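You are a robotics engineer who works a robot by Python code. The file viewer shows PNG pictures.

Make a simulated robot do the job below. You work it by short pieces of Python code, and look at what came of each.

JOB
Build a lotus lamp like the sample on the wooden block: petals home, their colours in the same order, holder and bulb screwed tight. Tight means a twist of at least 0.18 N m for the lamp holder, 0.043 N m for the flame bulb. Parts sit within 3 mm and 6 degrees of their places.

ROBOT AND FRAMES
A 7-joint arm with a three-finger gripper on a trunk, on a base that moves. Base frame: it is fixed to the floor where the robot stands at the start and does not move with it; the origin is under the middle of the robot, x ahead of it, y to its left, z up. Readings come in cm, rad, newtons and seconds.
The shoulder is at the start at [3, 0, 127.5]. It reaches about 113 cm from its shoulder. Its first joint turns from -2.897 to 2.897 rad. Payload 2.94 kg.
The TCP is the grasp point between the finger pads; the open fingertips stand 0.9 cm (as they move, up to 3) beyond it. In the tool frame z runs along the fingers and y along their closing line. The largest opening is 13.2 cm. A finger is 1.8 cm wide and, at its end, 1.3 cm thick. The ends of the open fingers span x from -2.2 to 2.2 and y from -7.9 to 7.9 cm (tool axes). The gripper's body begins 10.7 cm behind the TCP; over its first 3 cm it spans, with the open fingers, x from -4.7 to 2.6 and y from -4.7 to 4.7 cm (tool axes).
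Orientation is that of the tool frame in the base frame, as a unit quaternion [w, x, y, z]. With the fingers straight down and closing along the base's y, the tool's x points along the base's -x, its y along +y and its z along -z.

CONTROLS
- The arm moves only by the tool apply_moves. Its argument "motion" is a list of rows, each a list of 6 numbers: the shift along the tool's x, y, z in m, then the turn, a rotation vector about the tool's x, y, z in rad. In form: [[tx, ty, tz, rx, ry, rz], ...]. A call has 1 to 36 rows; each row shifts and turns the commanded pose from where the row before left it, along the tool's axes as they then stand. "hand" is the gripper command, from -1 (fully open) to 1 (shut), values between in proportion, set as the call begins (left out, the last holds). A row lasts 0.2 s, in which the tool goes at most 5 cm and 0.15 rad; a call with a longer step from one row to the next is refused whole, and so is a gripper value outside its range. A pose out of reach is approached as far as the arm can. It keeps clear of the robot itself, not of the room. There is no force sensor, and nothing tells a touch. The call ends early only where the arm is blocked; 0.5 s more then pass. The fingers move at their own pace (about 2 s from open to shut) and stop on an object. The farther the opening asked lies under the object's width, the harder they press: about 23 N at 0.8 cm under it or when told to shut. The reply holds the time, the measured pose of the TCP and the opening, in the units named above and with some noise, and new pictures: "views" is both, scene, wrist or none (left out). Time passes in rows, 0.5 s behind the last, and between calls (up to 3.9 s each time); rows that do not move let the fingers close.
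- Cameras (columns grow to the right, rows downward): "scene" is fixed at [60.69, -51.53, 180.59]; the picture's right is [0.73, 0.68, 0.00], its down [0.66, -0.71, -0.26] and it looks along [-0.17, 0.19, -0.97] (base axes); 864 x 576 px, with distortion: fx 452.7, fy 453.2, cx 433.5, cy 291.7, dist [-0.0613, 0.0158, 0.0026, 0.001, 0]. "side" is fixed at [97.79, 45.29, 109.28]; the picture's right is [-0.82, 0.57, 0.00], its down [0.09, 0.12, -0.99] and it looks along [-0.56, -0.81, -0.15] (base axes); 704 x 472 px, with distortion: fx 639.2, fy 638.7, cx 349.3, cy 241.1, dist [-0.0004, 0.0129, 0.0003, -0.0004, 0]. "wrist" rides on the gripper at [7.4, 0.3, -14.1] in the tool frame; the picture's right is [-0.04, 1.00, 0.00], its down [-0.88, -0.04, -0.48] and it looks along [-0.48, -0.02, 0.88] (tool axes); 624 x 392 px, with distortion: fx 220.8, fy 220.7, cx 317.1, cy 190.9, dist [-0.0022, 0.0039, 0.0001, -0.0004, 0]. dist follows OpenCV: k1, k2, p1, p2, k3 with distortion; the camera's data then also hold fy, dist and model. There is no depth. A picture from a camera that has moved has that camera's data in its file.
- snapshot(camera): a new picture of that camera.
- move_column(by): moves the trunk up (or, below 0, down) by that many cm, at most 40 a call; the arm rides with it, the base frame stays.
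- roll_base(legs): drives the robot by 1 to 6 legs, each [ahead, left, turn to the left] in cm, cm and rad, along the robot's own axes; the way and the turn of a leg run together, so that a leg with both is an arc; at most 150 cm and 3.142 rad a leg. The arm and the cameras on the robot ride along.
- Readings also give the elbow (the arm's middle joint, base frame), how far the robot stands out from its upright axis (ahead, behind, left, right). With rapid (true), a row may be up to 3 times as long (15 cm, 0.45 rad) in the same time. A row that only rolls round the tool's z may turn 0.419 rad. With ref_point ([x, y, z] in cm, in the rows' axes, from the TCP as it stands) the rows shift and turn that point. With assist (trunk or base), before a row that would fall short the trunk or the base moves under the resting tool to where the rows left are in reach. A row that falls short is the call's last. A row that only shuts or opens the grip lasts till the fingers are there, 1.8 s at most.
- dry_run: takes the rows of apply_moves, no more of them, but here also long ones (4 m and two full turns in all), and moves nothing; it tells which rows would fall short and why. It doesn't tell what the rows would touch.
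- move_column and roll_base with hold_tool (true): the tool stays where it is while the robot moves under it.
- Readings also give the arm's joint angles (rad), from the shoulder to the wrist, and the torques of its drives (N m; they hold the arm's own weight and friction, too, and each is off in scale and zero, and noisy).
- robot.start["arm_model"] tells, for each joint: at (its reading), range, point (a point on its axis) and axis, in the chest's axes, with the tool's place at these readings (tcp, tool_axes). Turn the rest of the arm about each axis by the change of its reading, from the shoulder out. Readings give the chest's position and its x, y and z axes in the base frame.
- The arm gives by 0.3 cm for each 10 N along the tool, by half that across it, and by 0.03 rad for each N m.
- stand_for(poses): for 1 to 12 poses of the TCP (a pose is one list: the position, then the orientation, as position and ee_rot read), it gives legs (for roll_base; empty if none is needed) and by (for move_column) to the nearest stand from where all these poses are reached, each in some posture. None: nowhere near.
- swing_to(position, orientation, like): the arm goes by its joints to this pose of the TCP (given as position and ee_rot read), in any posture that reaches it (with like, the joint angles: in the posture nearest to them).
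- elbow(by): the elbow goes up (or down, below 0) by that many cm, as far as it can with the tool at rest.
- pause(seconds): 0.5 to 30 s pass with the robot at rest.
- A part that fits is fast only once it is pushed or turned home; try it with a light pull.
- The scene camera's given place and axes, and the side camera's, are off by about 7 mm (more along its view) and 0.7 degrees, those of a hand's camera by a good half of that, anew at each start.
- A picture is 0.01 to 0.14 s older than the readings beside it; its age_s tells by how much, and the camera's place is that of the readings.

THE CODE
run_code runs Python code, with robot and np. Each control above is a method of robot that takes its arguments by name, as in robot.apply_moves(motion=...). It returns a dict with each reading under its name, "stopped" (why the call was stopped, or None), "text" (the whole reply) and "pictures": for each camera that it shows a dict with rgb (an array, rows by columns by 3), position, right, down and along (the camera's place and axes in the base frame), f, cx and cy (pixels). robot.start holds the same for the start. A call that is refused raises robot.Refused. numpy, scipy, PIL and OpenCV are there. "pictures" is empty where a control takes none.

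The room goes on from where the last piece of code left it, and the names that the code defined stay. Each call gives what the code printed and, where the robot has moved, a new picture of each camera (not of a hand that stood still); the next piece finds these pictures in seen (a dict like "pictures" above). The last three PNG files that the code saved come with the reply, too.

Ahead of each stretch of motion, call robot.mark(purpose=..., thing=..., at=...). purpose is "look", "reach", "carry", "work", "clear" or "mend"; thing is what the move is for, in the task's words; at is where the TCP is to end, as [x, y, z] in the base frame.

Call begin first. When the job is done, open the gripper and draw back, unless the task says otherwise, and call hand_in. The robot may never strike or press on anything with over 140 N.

Request:
begin()

```text
The code runs in /workdir/runs/start0.
time: 0.0
position: [16.7, -49.19, 106.19]
ee_rot: [-0.001, 0.0, 1.0, 0.001]
finger_gap: 13.2
joint angles: [1.3, 0.227, 0.469, 1.803, 0.0, 0.639, -1.3]
joint torques: [-0.41, -23.18, -19.19, -9.98, -0.23, 0.29, 0.36]
elbow: [8.97, -21.8, 163.84]
trunk travel left (down, up): [-33.9, 20.1]
robot x, y, heading: [0.35, -0.09, -0.002]
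stands out: [27.0, 27.0, 27.0, 58.0]
chest position: [0.17, -0.36, 127.46]
chest axes: [[1.0, 0.0, -0.0015], [0.0, 1.0, 0.0028], [0.0015, -0.0028, 1.0]]
at 0 s; pictures: scene, wrist, side
```

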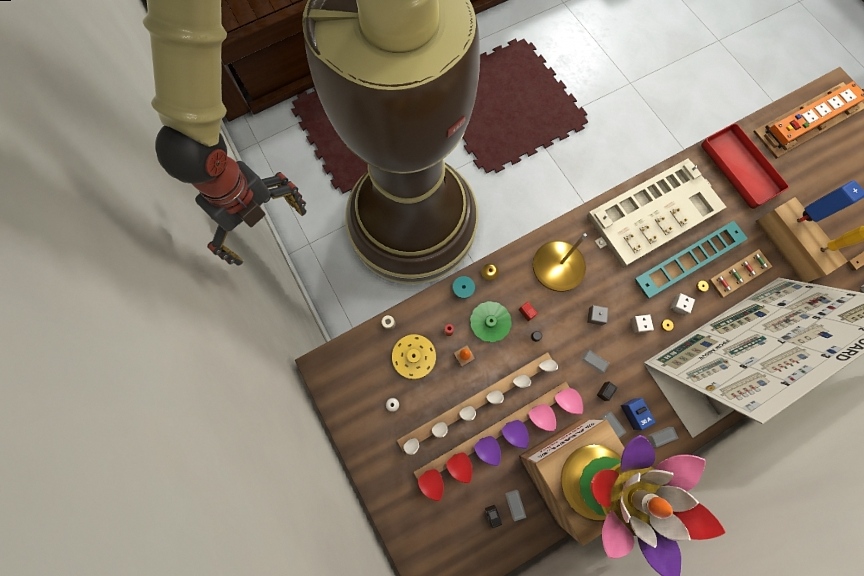

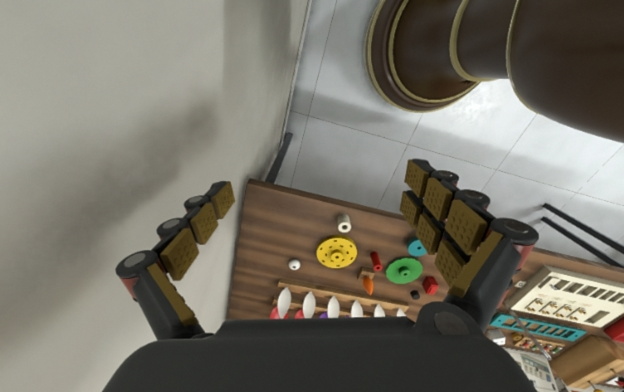

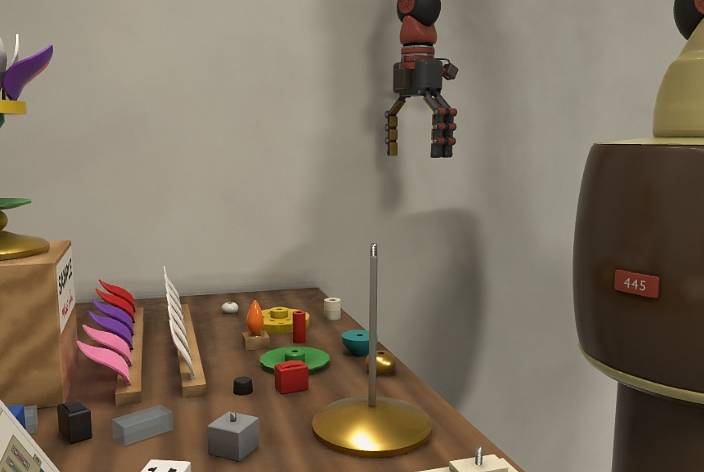

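```python
import numpy as np, cv2, json
from PIL import Image
st=robot.start
print(st.keys())
for k,v in st.items():
    if k!='pictures': print(k, v)
for c,p in st['pictures'].items():
    print(c,{k:(v if k!='rgb' else v.shape) for k,v in p.items()})
def crop(img,x0,y0,x1,y1,s,name):
    im=Image.fromarray(img[y0:y1,x0:x1]).resize((int((x1-x0)*s),int((y1-y0)*s)),Image.LANCZOS); im.save(name)
S=st['pictures']['scene']['rgb']; D=st['pictures']['side']['rgb']
crop(S,360,220,620,420,5,'a.png')
crop(S,500,390,760,576,5,'b.png')
crop(D,0,20,460,472,3,'c.png')
```

```text
dict_keys(['stopped', 'text', 'time', 'position', 'ee_rot', 'finger_gap', 'joint angles', 'joint torques', 'elbow', 'trunk travel left (down, up)', 'robot x, y, heading', 'stands out', 'chest position', 'chest axes', 'pictures', 'arm_model'])
stopped None
text time: 0.0
position: [16.7, -49.19, 106.19]
ee_rot: [-0.001, 0.0, 1.0, 0.001]
finger_gap: 13.2
joint angles: [1.3, 0.227, 0.469, 1.803, 0.0, 0.639, -1.3]
joint torques: [-0.41, -23.18, -19.19, -9.98, -0.23, 0.29, 0.36]
elbow: [8.97, -21.8, 163.84]
trunk travel left (down, up): [-33.9, 20.1]
robot x, y, heading: [0.35, -0.09, -0.002]
stands out: [27.0, 27.0, 27.0, 58.0]
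chest position: [0.17, -0.36, 127.46]
chest axes: [[1.0, 0.0, -0.0015], [0.0, 1.0, 0.0028], [0.0015, -0.0028, 1.0]]
time 0.0
position [16.7, -49.19, 106.19]
ee_rot [-0.001, 0.0, 1.0, 0.001]
finger_gap 13.2
joint angles [1.3, 0.227, 0.469, 1.803, 0.0, 0.639, -1.3]
joint torques [-0.41, -23.18, -19.19, -9.98, -0.23, 0.29, 0.36]
elbow [8.97, -21.8, 163.84]
trunk travel left (down, up) [-33.9, 20.1]
robot x, y, heading [0.35, -0.09, -0.002]
stands out [27.0, 27.0, 27.0, 58.0]
chest position [0.17, -0.36, 127.46]
chest axes [[1.0, 0.0, -0.0015], [0.0, 1.0, 0.0028], [0.0015, -0.0028, 1.0]]
arm_model {'at': [1.30027, 0.22742, 0.46897, 1.8038, 0.0, 0.63966, -1.30044], 'range': [[-2.86234, 2.86234], [-1.46608, 2.05949], [-0.45379, 1.65806], [0.03491, 2.56563], [-2.86234, 2.86234], [-2.00713, 2.00713], [-3.00197, 3.00197]], 'point': [[2.83, 0.31, -17.69], [2.8, 0.36, 0.11], [4.12, -4.44, 21.91], [8.78, -21.29, 36.45], [11.79, -32.14, 28.39], [16.31, -48.39, 5.95], [16.33, -48.42, -1.05]], 'axis': [[0.0015, -0.0028, -1.0], [0.9637, 0.2672, 0.0007], [0.9637, 0.2672, 0.0007], [0.9637, 0.2672, 0.0007], [0.1611, -0.5788, -0.7994], [0.9636, 0.2672, 0.0007], [0.002, -0.0046, -1.0]], 'slides': [False, False, False, False, False, False, False], 'tcp': [16.37, -48.51, -20.85], 'tool_axes': [[-1.0, -0.0001, -0.002], [-0.0001, 1.0, -0.0046], [0.002, -0.0046, -1.0]]}
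scene {'position': array([ 60.69, -51.53, 180.59]), 'right': array([0.7321, 0.6811, 0.    ]), 'down': array([ 0.6585, -0.7078, -0.2559]), 'along': array([-0.1743,  0.1873, -0.9667]), 'f': 452.7, 'cx': 433.5, 'cy': 291.7, 'fy': 453.2, 'dist': array([-0.0613,  0.0158,  0.0026,  0.001 ,  0.    ]), 'model': 'radial', 'age_s': 0.112, 'rgb': (576, 864, 3)}
wrist {'position': array([  9.29, -48.66, 120.21]), 'right': array([0.0419, 0.9992, 0.0014]), 'down': array([ 0.8801, -0.0376,  0.4733]), 'along': array([ 0.473 , -0.0186, -0.8808]), 'f': 220.8, 'cx': 317.1, 'cy': 190.9, 'fy': 220.7, 'dist': array([-0.0022,  0.0039,  0.0001, -0.0004,  0.    ]), 'model': 'radial', 'age_s': 0.109, 'rgb': (392, 624, 3)}
side {'position': array([ 97.79,  45.29, 109.28]), 'right': array([-0.8208,  0.5712,  0.    ]), 'down': array([ 0.085 ,  0.1221, -0.9889]), 'along': array([-0.5648, -0.8117, -0.1487]), 'f': 639.2, 'cx': 349.3, 'cy': 241.1, 'fy': 638.7, 'dist': array([-0.0004,  0.0129,  0.0003, -0.0004,  0.    ]), 'model': 'radial', 'age_s': 0.122, 'rgb': (472, 704, 3)}
at 0 s; pictures: a.png, b.png, c.png
```

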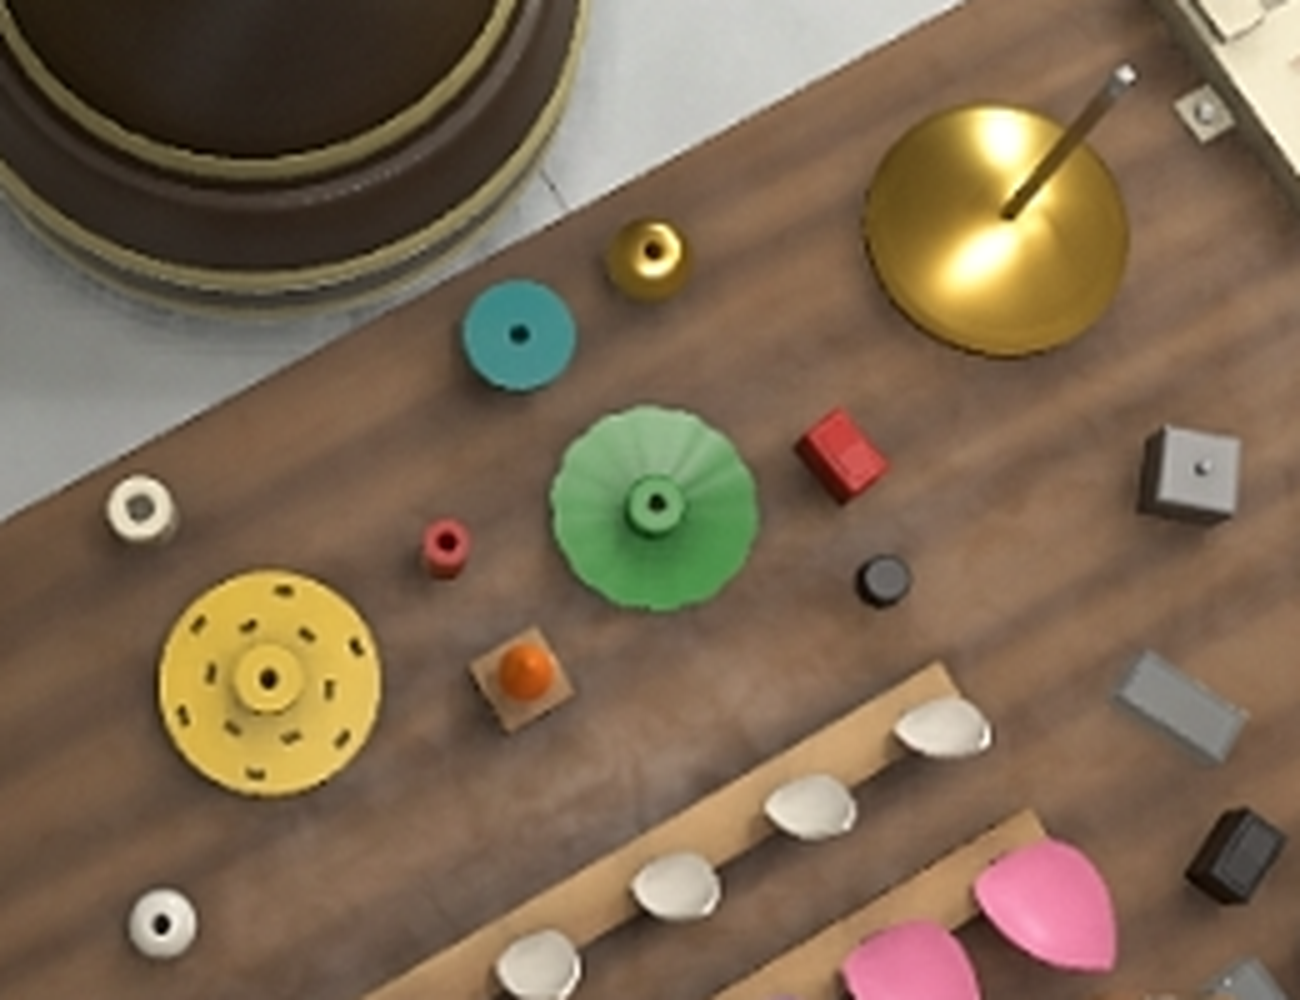

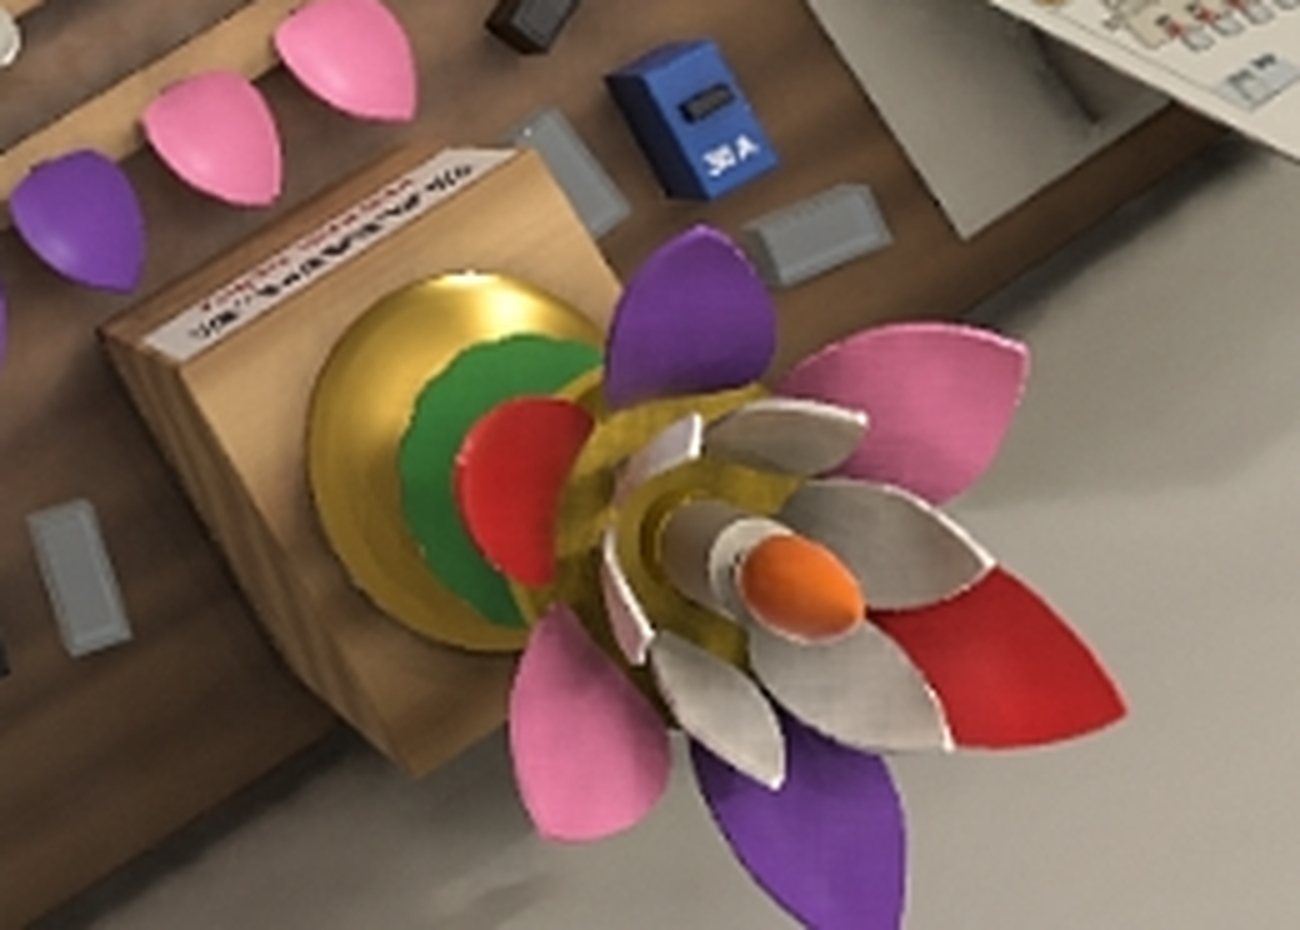

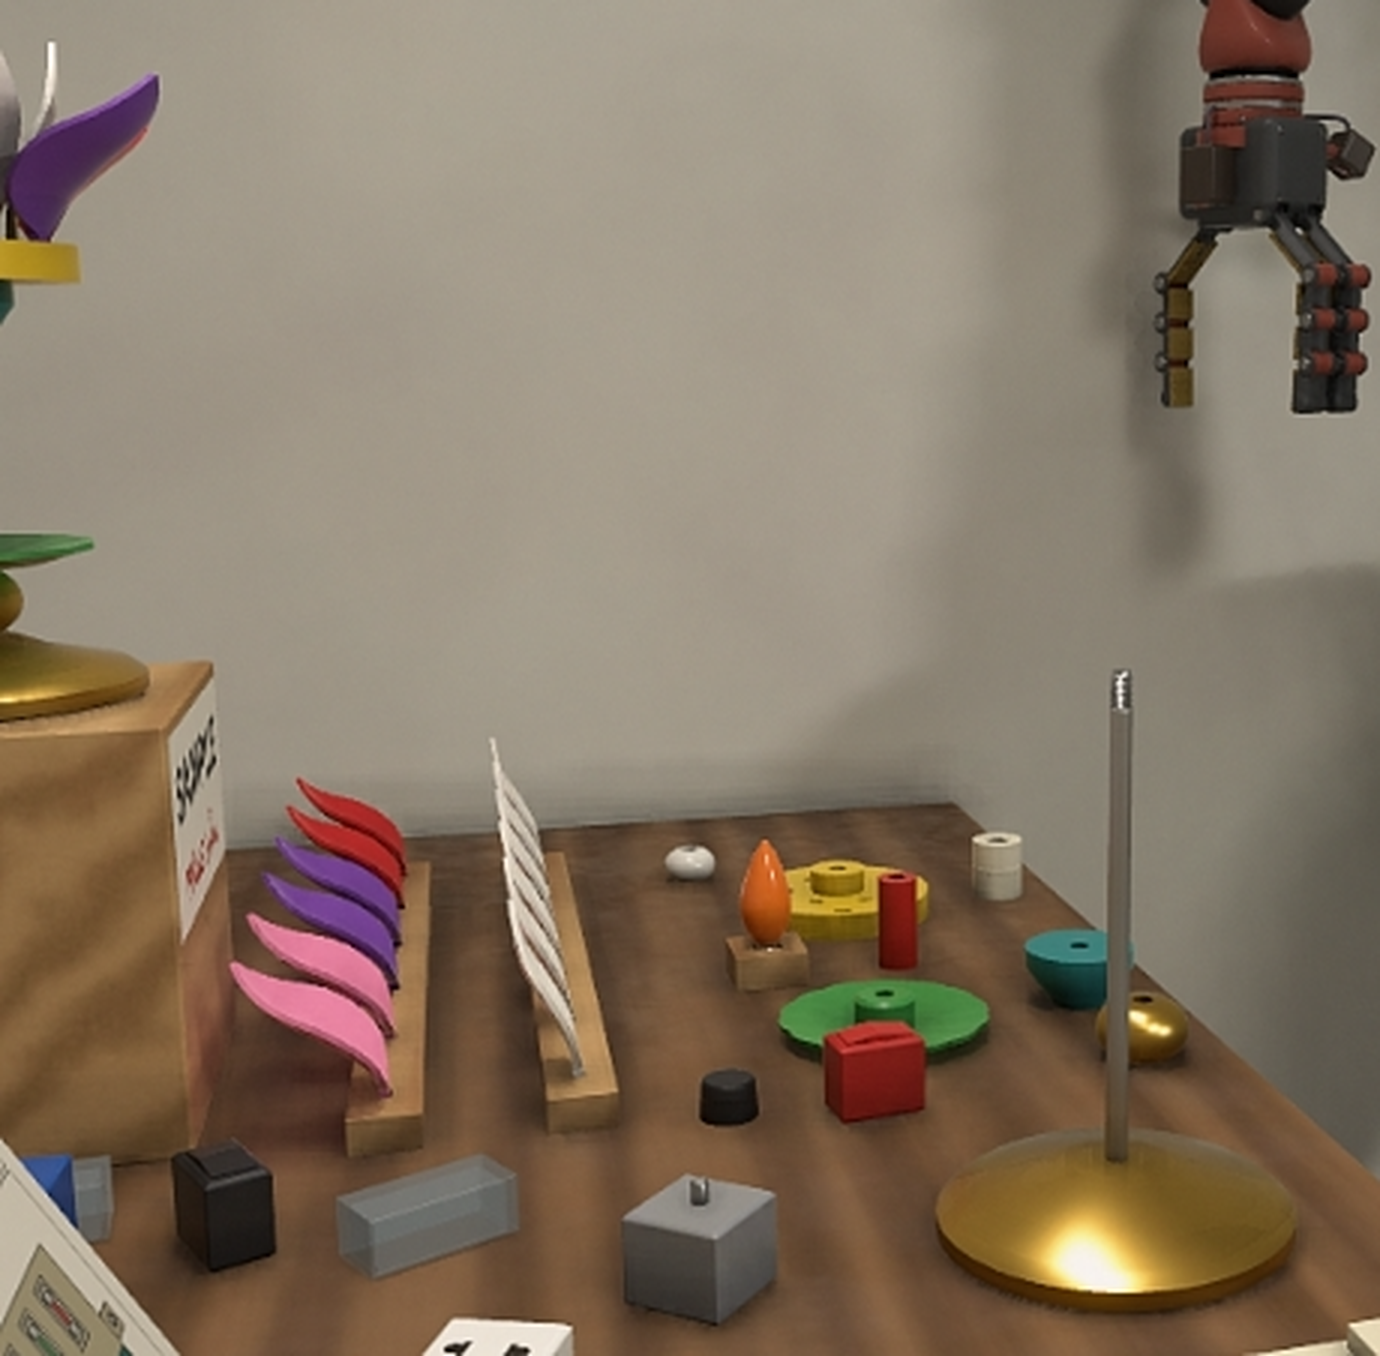

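```python
def avg(cam,n=6):
    ps=[robot.snapshot(camera=cam)['pictures'][cam] for _ in range(n)]
    p=dict(ps[-1]); p['rgb']=np.clip(np.mean([q['rgb'].astype(float) for q in ps],0)+.5,0,255).astype(np.uint8)
    return p
P0={c:avg(c,8) for c in ['scene','side','wrist']}
S=P0['scene']['rgb'];D=P0['side']['rgb'];W=P0['wrist']['rgb']
crop(D,0,20,130,300,5,'a.png')
crop(W,230,170,624,392,3.5,'b.png')
crop(S,280,280,620,576,4,'c.png')
r=robot.snapshot(camera='side'); print(r.keys(), r['text'])
```

```text
dict_keys(['stopped', 'text', 'taken', 'pictures']) taken
at 0 s; pictures: a.png, b.png, c.png
```

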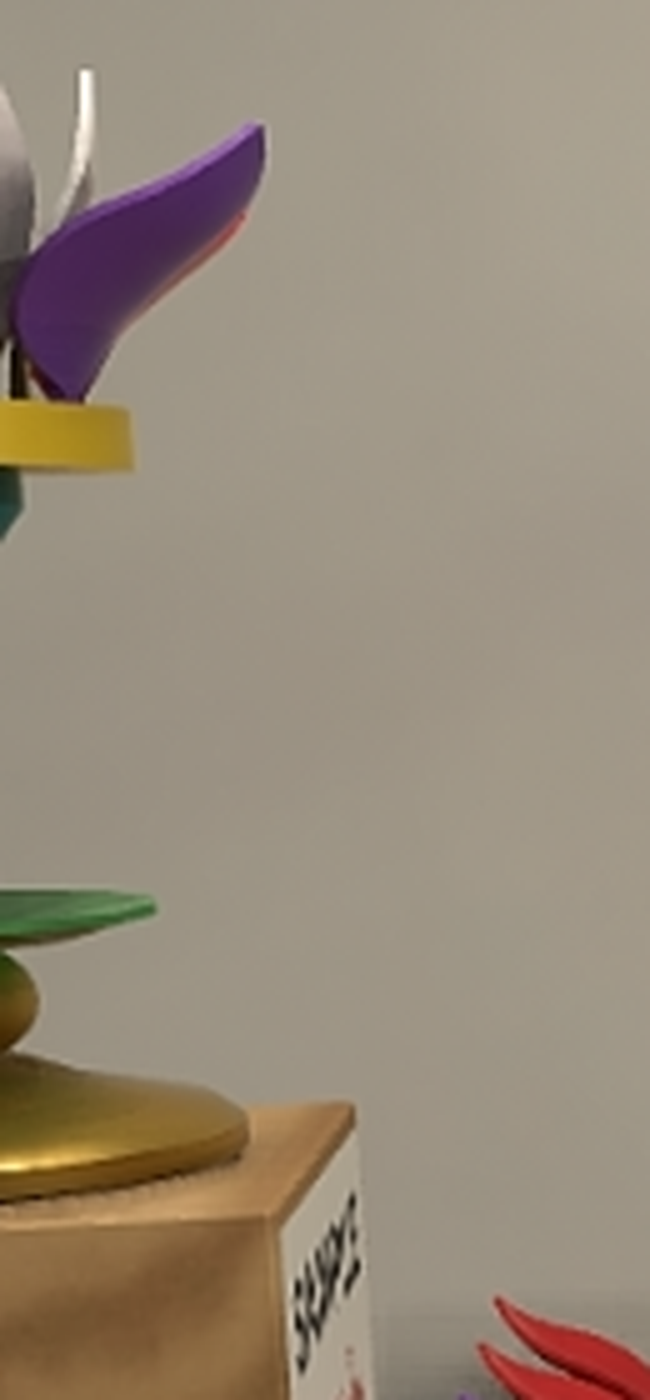

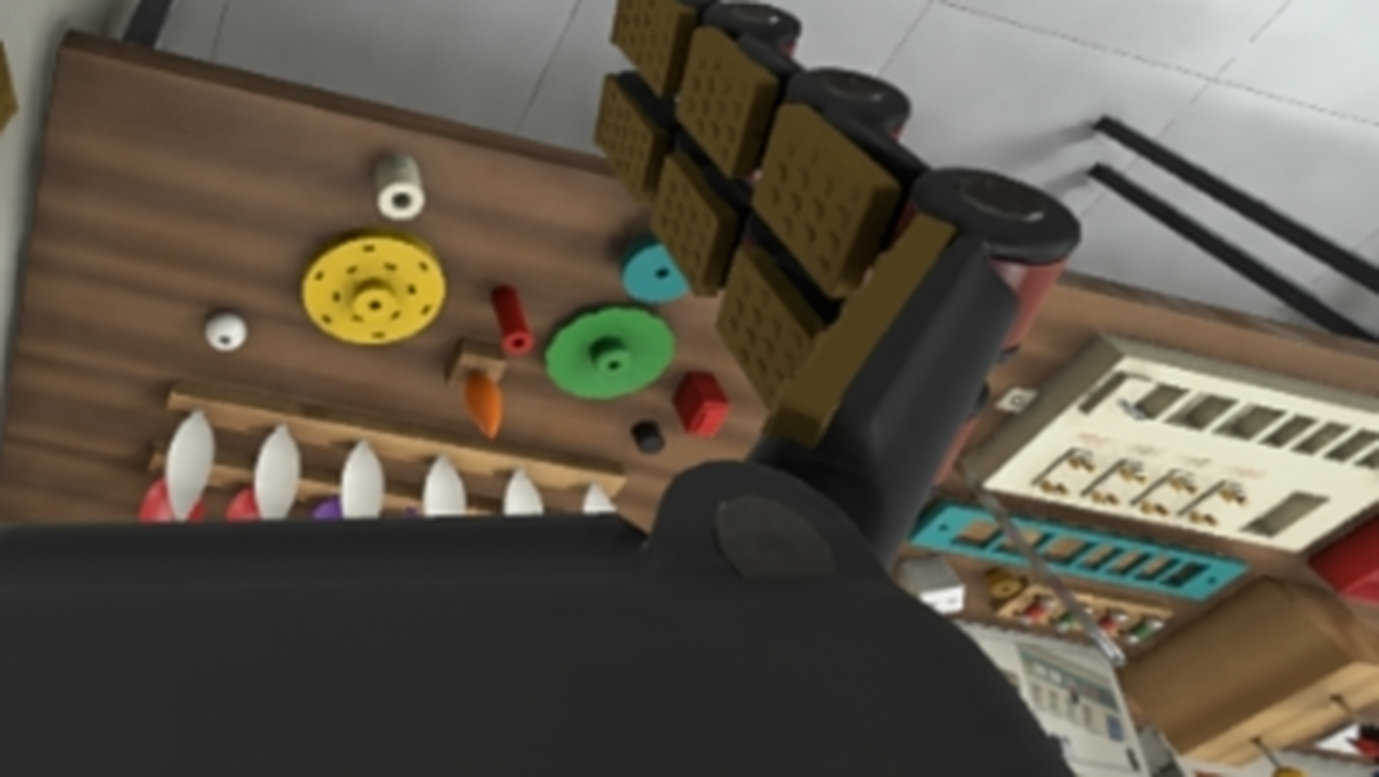

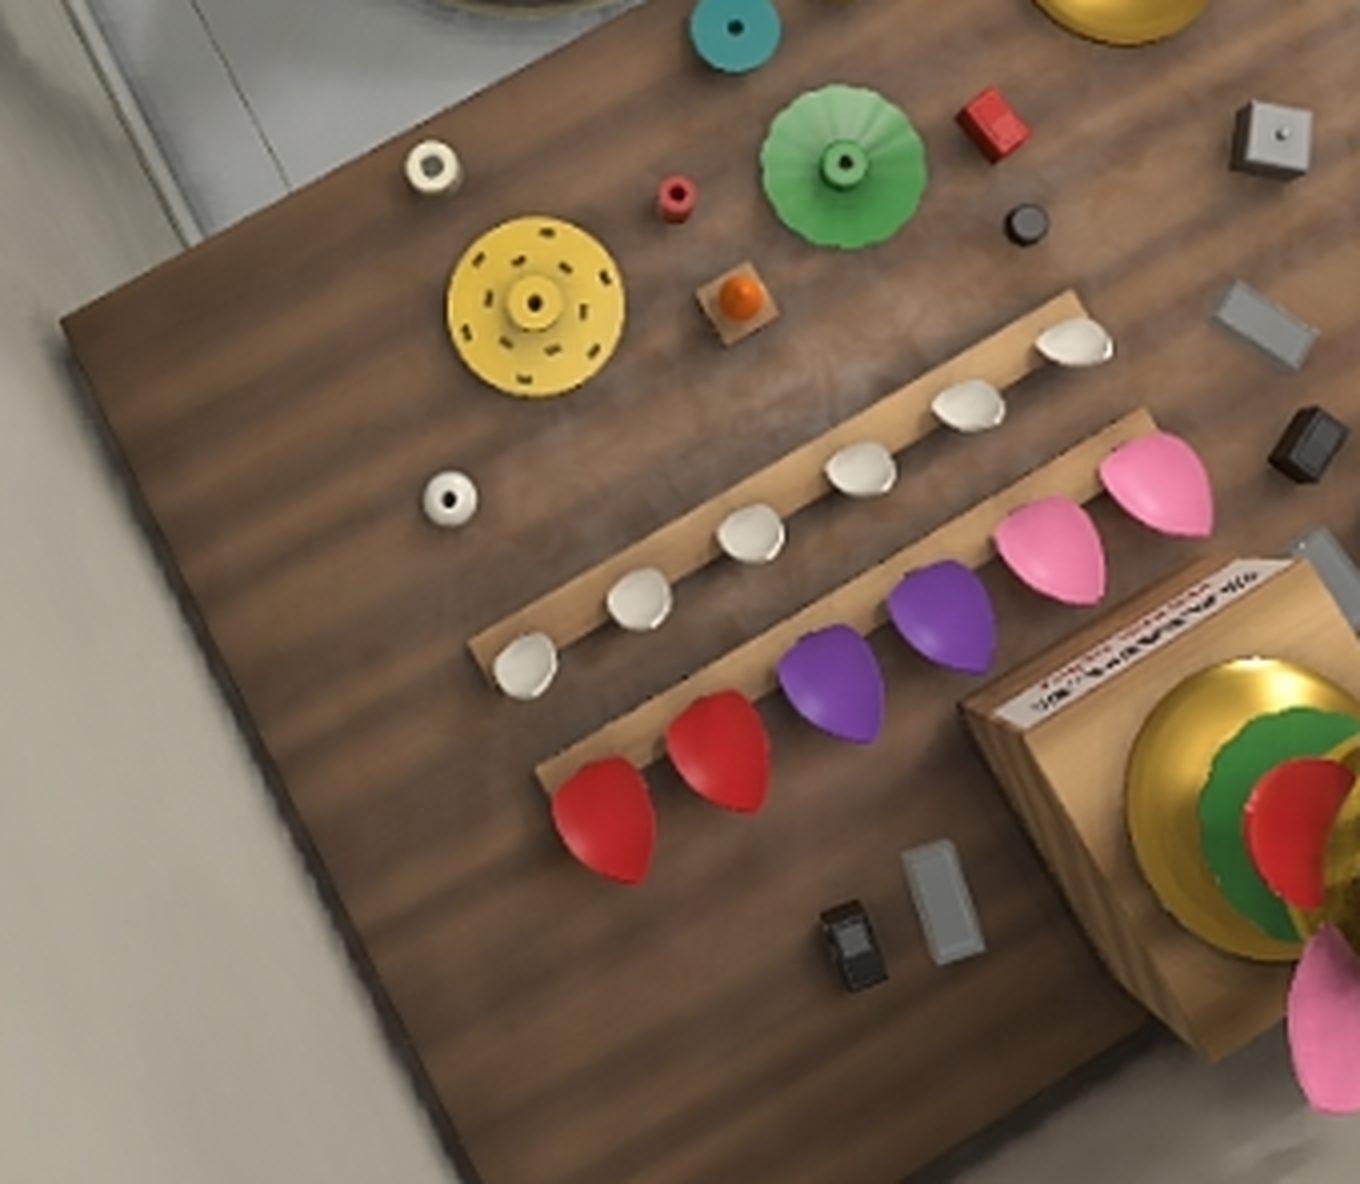

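```python
from scipy.spatial.transform import Rotation as Rot
from scipy.optimize import least_squares
from PIL import ImageDraw
np.set_printoptions(precision=3,suppress=True,linewidth=150)
class Cam:
    def __init__(s,p):
        s.C=np.array(p['position'],float)
        R=np.array([p['right'],p['down'],p['along']],float)
        u,_,vt=np.linalg.svd(R); s.R=u@vt
        s.K=np.array([[p['f'],0,p['cx']],[0,p['fy'],p['cy']],[0,0,1.]]); s.d=np.array(p['dist'],float); s.rgb=p.get('rgb')
    def proj(s,X):
        X=np.asarray(X,float); sh=X.shape; Y=(X.reshape(-1,3)-s.C)@s.R.T
        x=Y[:,0]/Y[:,2]; y=Y[:,1]/Y[:,2]; r2=x*x+y*y; k1,k2,p1,p2,k3=s.d
        f=1+k1*r2+k2*r2*r2
        xd=x*f+2*p1*x*y+p2*(r2+2*x*x); yd=y*f+p1*(r2+2*y*y)+2*p2*x*y
        return np.stack([s.K[0,0]*xd+s.K[0,2],s.K[1,1]*yd+s.K[1,2]],-1).reshape(sh[:-1]+(2,))
    def ray(s,uv):
        uv=np.asarray(uv,float); sh=uv.shape
        n=cv2.undistortPointsIter(uv.reshape(-1,1,2),s.K,s.d,None,None,(3,50,1e-10)).reshape(-1,2)
        v=np.c_[n,np.ones(len(n))]@s.R
        return (v/np.linalg.norm(v,axis=1,keepdims=True)).reshape(sh[:-1]+(3,))
    def onz(s,uv,z):
        v=s.ray(uv); return s.C+v*((z-s.C[2])/v[...,2:3])
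    def moved(s,dp,dr):
        import copy; c=copy.copy(s); c.C=s.C+dp; c.R=s.R@Rot.from_rotvec(dr).as_matrix().T; return c
def tri(obs):
    A=np.zeros((3,3));b=np.zeros(3)
    for c,uv in obs:
        v=c.ray(uv);M=np.eye(3)-np.outer(v,v);A+=M;b+=M@c.C
    X=np.linalg.solve(A,b)
    return X,[np.round(c.proj(X)-uv,1) for c,uv in obs]
def zoom(img,cx,cy,w,h,s,step=10,pts=None,gamma=1.):
    x0=int(round(cx-w/2));y0=int(round(cy-h/2))
    pad=cv2.copyMakeBorder(img,400,400,400,400,cv2.BORDER_CONSTANT)
    a=pad[y0+400:y0+400+h,x0+400:x0+400+w]
    if gamma!=1: a=(255*(a/255.)**gamma).astype(np.uint8)
    im=Image.fromarray(a).resize((int(w*s),int(h*s)),Image.BICUBIC); d=ImageDraw.Draw(im)
    for x in range(-(-x0//step)*step,x0+w,step):
        X=(x-x0+.5)*s; d.line([X,0,X,7],fill=(0,255,255)); d.text((X+2,6),str(x),fill=(0,255,255))
    for y in range(-(-y0//step)*step,y0+h,step):
        Y=(y-y0+.5)*s; d.line([0,Y,7,Y],fill=(0,255,255)); d.text((9,Y-5),str(y),fill=(0,255,255))
    if pts is not None:
        for P in pts:
            col=(255,0,255)
            if isinstance(P,tuple) and len(P)==2 and isinstance(P[1],tuple): P,col=P
            P=np.asarray(P,float).reshape(-1,2)
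            for u,v in P:
                X=(u-x0+.5)*s;Y=(v-y0+.5)*s
                if len(P)>8: d.ellipse([X-.7,Y-.7,X+.7,Y+.7],fill=col)
                else: d.line([X-4,Y,X+4,Y],fill=col); d.line([X,Y-4,X,Y+4],fill=col)
    return im
def sheet(ims,name,cols=3):
    w=max(i.width for i in ims);h=max(i.height for i in ims);rows=-(-len(ims)//cols)
    o=Image.new('RGB',(w*min(cols,len(ims)),h*rows))
    for k,i in enumerate(ims): o.paste(i,((k%cols)*w,(k//cols)*h))
    o.save(name)
cS0=Cam(P0['scene']);cD0=Cam(P0['side']);cW0=Cam(P0['wrist'])
def un(x0,y0,s,X,Y): return np.array([x0+X/s-.5,y0+Y/s-.5])
sc=lambda X,Y:un(360,220,5,X,Y); sd=lambda X,Y:un(0,20,3,X,Y); wr=lambda X,Y:un(230,170,3.5,X,Y)
feat={'rodtop':(sc(1126,74),sd(1122,672),wr(1118,660)),
'gold':(sc(653,250),sd(1144,999),None),
'teal':(sc(519,334),sd(1080,945),wr(662,273)),
'green':(sc(657,502),sd(885,994),wr(613,365)),
'red':(sc(448,542),sd(898,877),wr(519,343)),
'yellow':(sc(268,679),sd(838,866),wr(375,305)),
'white':(sc(161,924),sd(690,848),wr(225,339)),
'holder':(sc(140,508),sd(997,838),wr(401,200)),
'bulbtip':(sc(531,660),sd(765,840),wr(493,436)),
'corner':(un(280,280,4,61,322),sd(953,803),wr(64,45)),
'greypin':(sc(1203,466),sd(699,1180),None),
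'rodbase':(sc(1009,214),sd(1117,1158),None)}
for k,(a,b,c) in feat.items():
    print(k,*tri([(cS0,a),(cD0,b)]), *(tri([(cS0,a),(cD0,b),(cW0,c)]) if c is not None else ''))
```

```text
rodtop [59.153 -6.869 99.092] [array([-0.6, -3. ]), array([-5.5,  1.7])] [59.019 -6.817 98.689] [array([-1.6, -2.8]), array([-4.2,  5.5]), array([1.8, 3.4])]
gold [ 48.331 -19.431  81.981] [array([-0.6, -2.4]), array([-4.1,  1.1])]
teal [ 46.565 -26.691  82.345] [array([-0.6, -2.3]), array([-3.7,  1. ])] [ 46.243 -26.742  81.912] [array([-2. , -2.6]), array([-2.1,  3.4]), array([0. , 2.3])]
green [ 56.259 -28.159  81.423] [array([-0.6, -1.7]), array([-2.8,  0.5])] [ 55.988 -28.195  80.947] [array([-1.9, -1.9]), array([-1.2,  3.4]), array([0. , 2.3])]
red [ 50.868 -36.259  84.3  ] [array([-0.7, -2. ]), array([-3. ,  0.6])] [ 50.525 -36.27   83.735] [array([-2. , -2.6]), array([-1. ,  3.8]), array([-0.4,  3.1])]
yellow [ 49.088 -45.75   82.603] [array([-0.7, -1.8]), array([-2.5,  0.4])] [ 48.668 -45.793  81.914] [array([-2. , -2.6]), array([-0.3,  4. ]), array([-0.7,  3.5])]
white [ 52.941 -56.397  82.027] [array([-0.5, -1.3]), array([-1.7,  0.2])] [ 52.496 -56.498  81.152] [array([-2. , -2.3]), array([0.5, 4.5]), array([-1.1,  4.1])]
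holder [ 39.818 -44.123  83.162] [array([-0.7, -2.3]), array([-2.9,  0.7])] [ 39.315 -44.211  82.537] [array([-2.3, -2.9]), array([-0.7,  3.7]), array([-0.6,  3.6])]
bulbtip [ 57.119 -38.054  86.772] [array([-0.5, -1.3]), array([-2. ,  0.3])] [ 56.814 -38.044  86.125] [array([-1.8, -1.9]), array([0. , 4.3]), array([-0.3,  3.5])]
corner [ 30.214 -64.28   80.252] [array([-0.7, -2.3]), array([-2.5,  0.5])] [ 29.572 -64.31   79.496] [array([-1.7, -3.7]), array([0.1, 3.7]), array([-2.3,  4.5])]
greypin [ 73.165 -10.829  82.981] [array([-0.6, -1.1]), array([-2.7,  0.3])]
rodbase [59.243 -6.777 81.678] [array([-0.6, -2.2]), array([-4.7,  1.2])]
at 0 s; pictures: none, as the robot has not moved
```

```python
for i in range(5):
    p=robot.snapshot(camera='wrist')['pictures']['wrist']; print(p['position'],p['right'],p['along'],p['age_s'])
print([m for m in dir(robot) if not m.startswith('_')])
print(robot.dry_run(motion=[[0,0,0.01,0,0,0]])['text'])
P0={c:avg(c,20) for c in ['scene','side','wrist']}
S=P0['scene']['rgb'];D=P0['side']['rgb'];W=P0['wrist']['rgb']
zoom(D,140,338,150,150,8).save('a.png')
zoom(D,310,345,190,110,7).save('b.png')
zoom(S,430,350,110,110,10).save('c.png')
```

```text
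[  9.29 -48.66 120.21] [0.042 0.999 0.001] [ 0.473 -0.019 -0.881] 0.109
[  9.29 -48.66 120.21] [0.042 0.999 0.001] [ 0.473 -0.019 -0.881] 0.109
[  9.29 -48.66 120.21] [0.042 0.999 0.001] [ 0.473 -0.019 -0.881] 0.109
[  9.29 -48.66 120.21] [0.042 0.999 0.001] [ 0.473 -0.019 -0.881] 0.109
[  9.29 -48.66 120.21] [0.042 0.999 0.001] [ 0.473 -0.019 -0.881] 0.109
['Refused', 'start']
every row is in reach
at 0 s; pictures: scene, wrist, side, a.png, b.png, c.png
```

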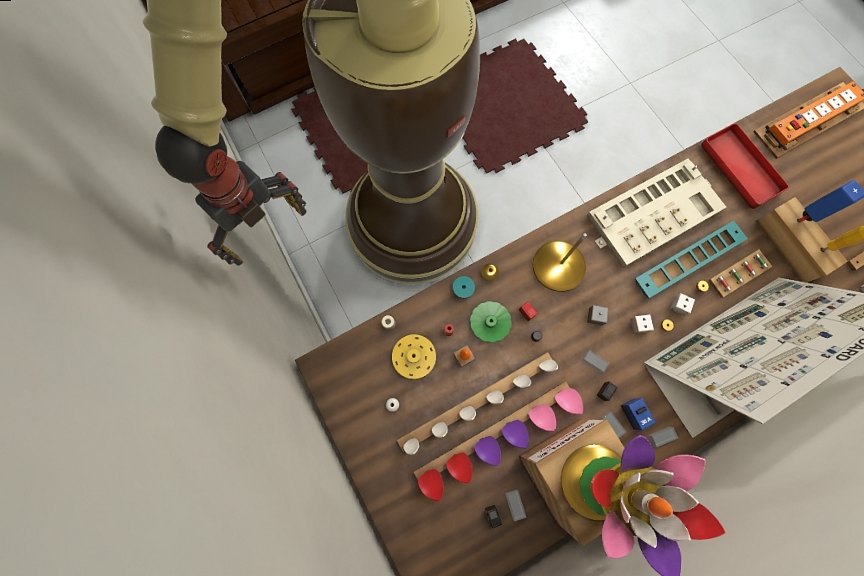

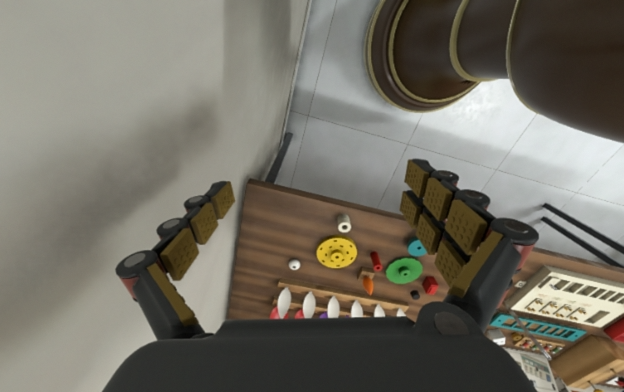

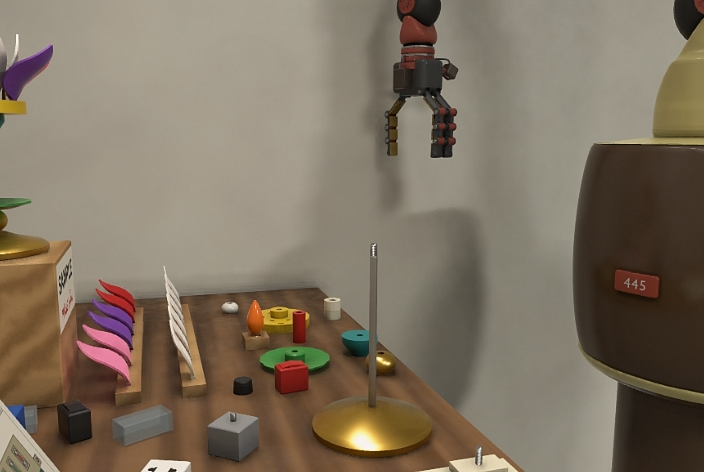

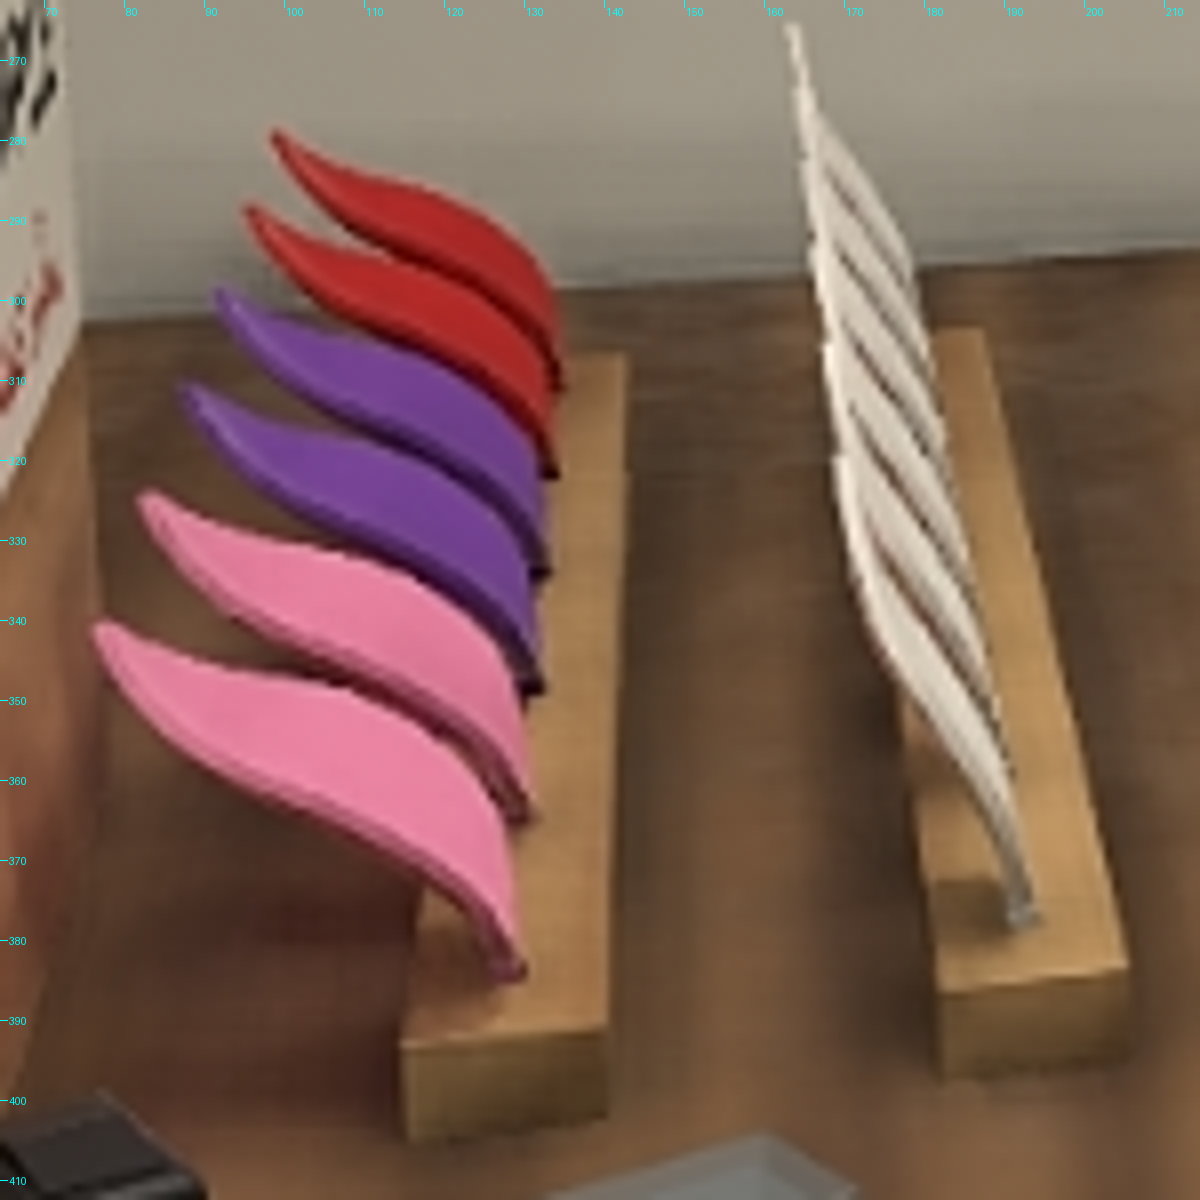

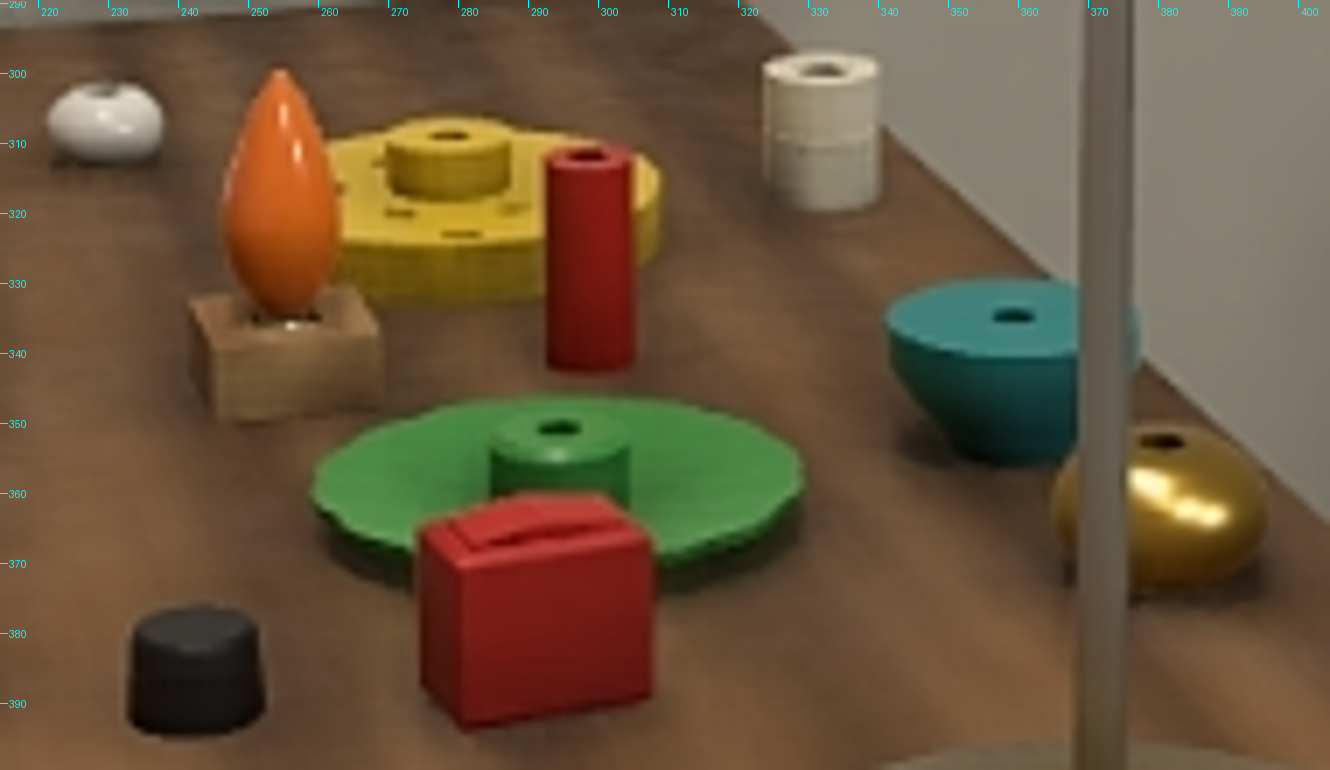

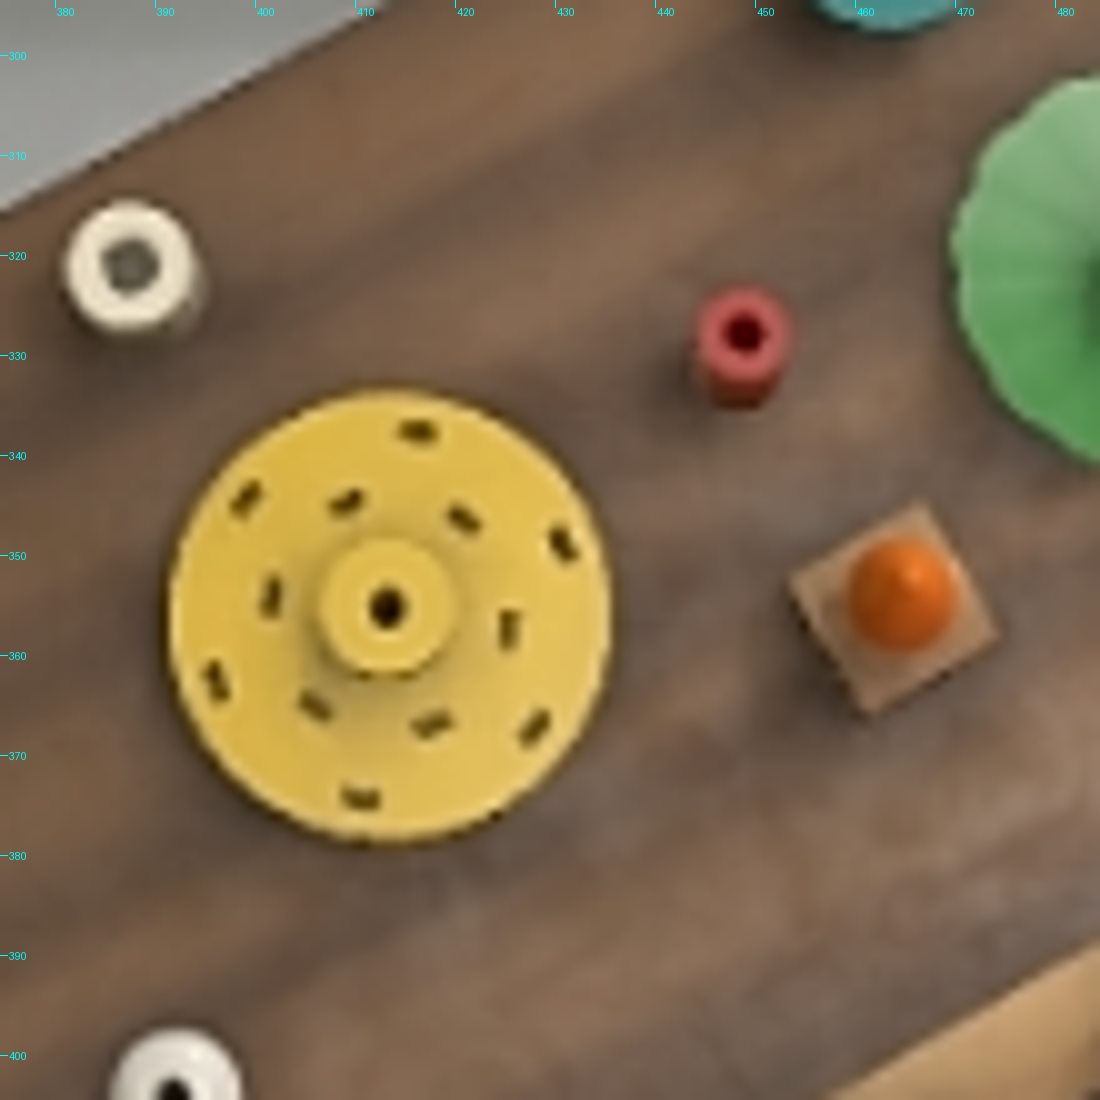

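```python
a=robot.snapshot(camera='side')['pictures']['side']['rgb'].astype(float);b=robot.snapshot(camera='side')['pictures']['side']['rgb'].astype(float)
print('grain',(a-b).std())
from scipy.spatial.transform import Slerp
def q2R(q): return Rot.from_quat([q[1],q[2],q[3],q[0]])
def R2q(R): x,y,z,w=R.as_quat(); return [w,x,y,z]
RD=q2R([0,0,1,0])
def ori(yaw=0,tilt=0):
    # yaw about base z (deg); tilt>0: fingers lean away from the camera side (camera low)
    return Rot.from_euler('z',yaw,degrees=True)*Rot.from_euler('y',-tilt,degrees=True)*RD
class St: pass
G=St(); G.p=np.array([16.7,-49.1,106.2]); G.R=RD; G.last=st; G.gap=13.2
LOG=[dict(name='start',r=st,pics=P0,cp=G.p.copy(),cR=G.R)]
def dense(way,p0,R0,v,w,rnd):
    ps=[np.array(p0,float)];Rs=[R0];vs=[]
    for e in way:
        ps.append(np.array(e[0],float));Rs.append(e[1] if len(e)>1 and e[1] is not None else Rs[-1]);vs.append(e[2] if len(e)>2 else v)
    dur=[max(np.linalg.norm(ps[i+1]-ps[i])/vs[i],(Rs[i].inv()*Rs[i+1]).magnitude()/w,1e-3) for i in range(len(vs))]
    T=np.r_[0,np.cumsum(dur)]; sl=Slerp(T,Rot.concatenate(Rs)); ps=np.array(ps)
    n=int(np.ceil(T[-1]+rnd-1e-9)); n=max(n,1); ts=np.linspace(-rnd/2,T[-1]+rnd/2,n+1)[1:]
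    out=[]
    for t in ts:
        tt=np.clip(t+np.linspace(-rnd/2,rnd/2,15),0,T[-1])
        out.append((np.array([np.interp(tt,T,ps[:,k]).mean() for k in range(3)]),sl(tt).mean()))
    out[-1]=(ps[-1],Rs[-1]); return out
def torows(poses,p,R):
    rows=[]
    for q,Q in poses:
        rows.append([float(x) for x in np.r_[R.inv().apply(q-p)/100,(R.inv()*Q).as_rotvec()]]); p,R=q,Q
    return rows
def hand(g): return float(np.clip(1-2*g/13.2,-1,1))
def brief(r):
    e=(G.R.inv()*q2R(r['ee_rot'])).as_rotvec()
    print('t',r['time'],'pos',r['position'],'err',np.array(r['position'])-G.p,'rot',e,'gap',r['finger_gap'],'STOP '+str(r['stopped']) if r['stopped'] else '')
def go(way,gap=None,v=4.,w=0.13,rnd=2.,dry=False,extra=0,quiet=False):
    poses=dense(way,G.p,G.R,v,w,rnd)
    poses+= [poses[-1]]*extra
    rows=torows(poses,G.p,G.R)
    if dry:
        print(len(rows),robot.dry_run(motion=rows[:36])['text']); return poses
    for i in range(0,len(rows),36):
        kw={}
        if gap is not None and i==0: kw['hand']=hand(gap); G.gap=gap
        r=robot.apply_moves(motion=rows[i:i+36],**kw); G.last=r
        G.p,G.R=poses[min(i+35,len(rows)-1)]
        if r['stopped']: print(r['text']); break
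    if not quiet: brief(r)
    return r
def grip(g):
    r=robot.apply_moves(motion=[[0]*6],hand=hand(g)); G.gap=g; G.last=r; brief(r); return r
def rec(name,n=6,cams=('scene','side','wrist')):
    e=dict(name=name,r=G.last,pics={c:avg(c,n) for c in cams},cp=G.p.copy(),cR=G.R); LOG.append(e); return e
# sample place
print(tri([(cS0,sc(0,0)*0+un(500,390,5,703,228)),(cD0,un(0,20,5,258,124))]))
for z in (94,95,96): print(cS0.onz(un(500,390,5,490,462),z))
go([([40,-27,99],ori(5,30))],dry=True)
zoom(D,15,150,40,160,7).save('a.png')
```

```text
grain 1.0818067344716422
(array([ 82.43 , -35.738, 120.53 ]), [array([1.3, 1.3]), array([2. , 0.7])])
[ 90.854 -40.527  94.   ]
[ 90.505 -40.654  95.   ]
[ 90.157 -40.781  96.   ]
11 every row is in reach
at 0 s; pictures: scene, wrist, side, a.png
```

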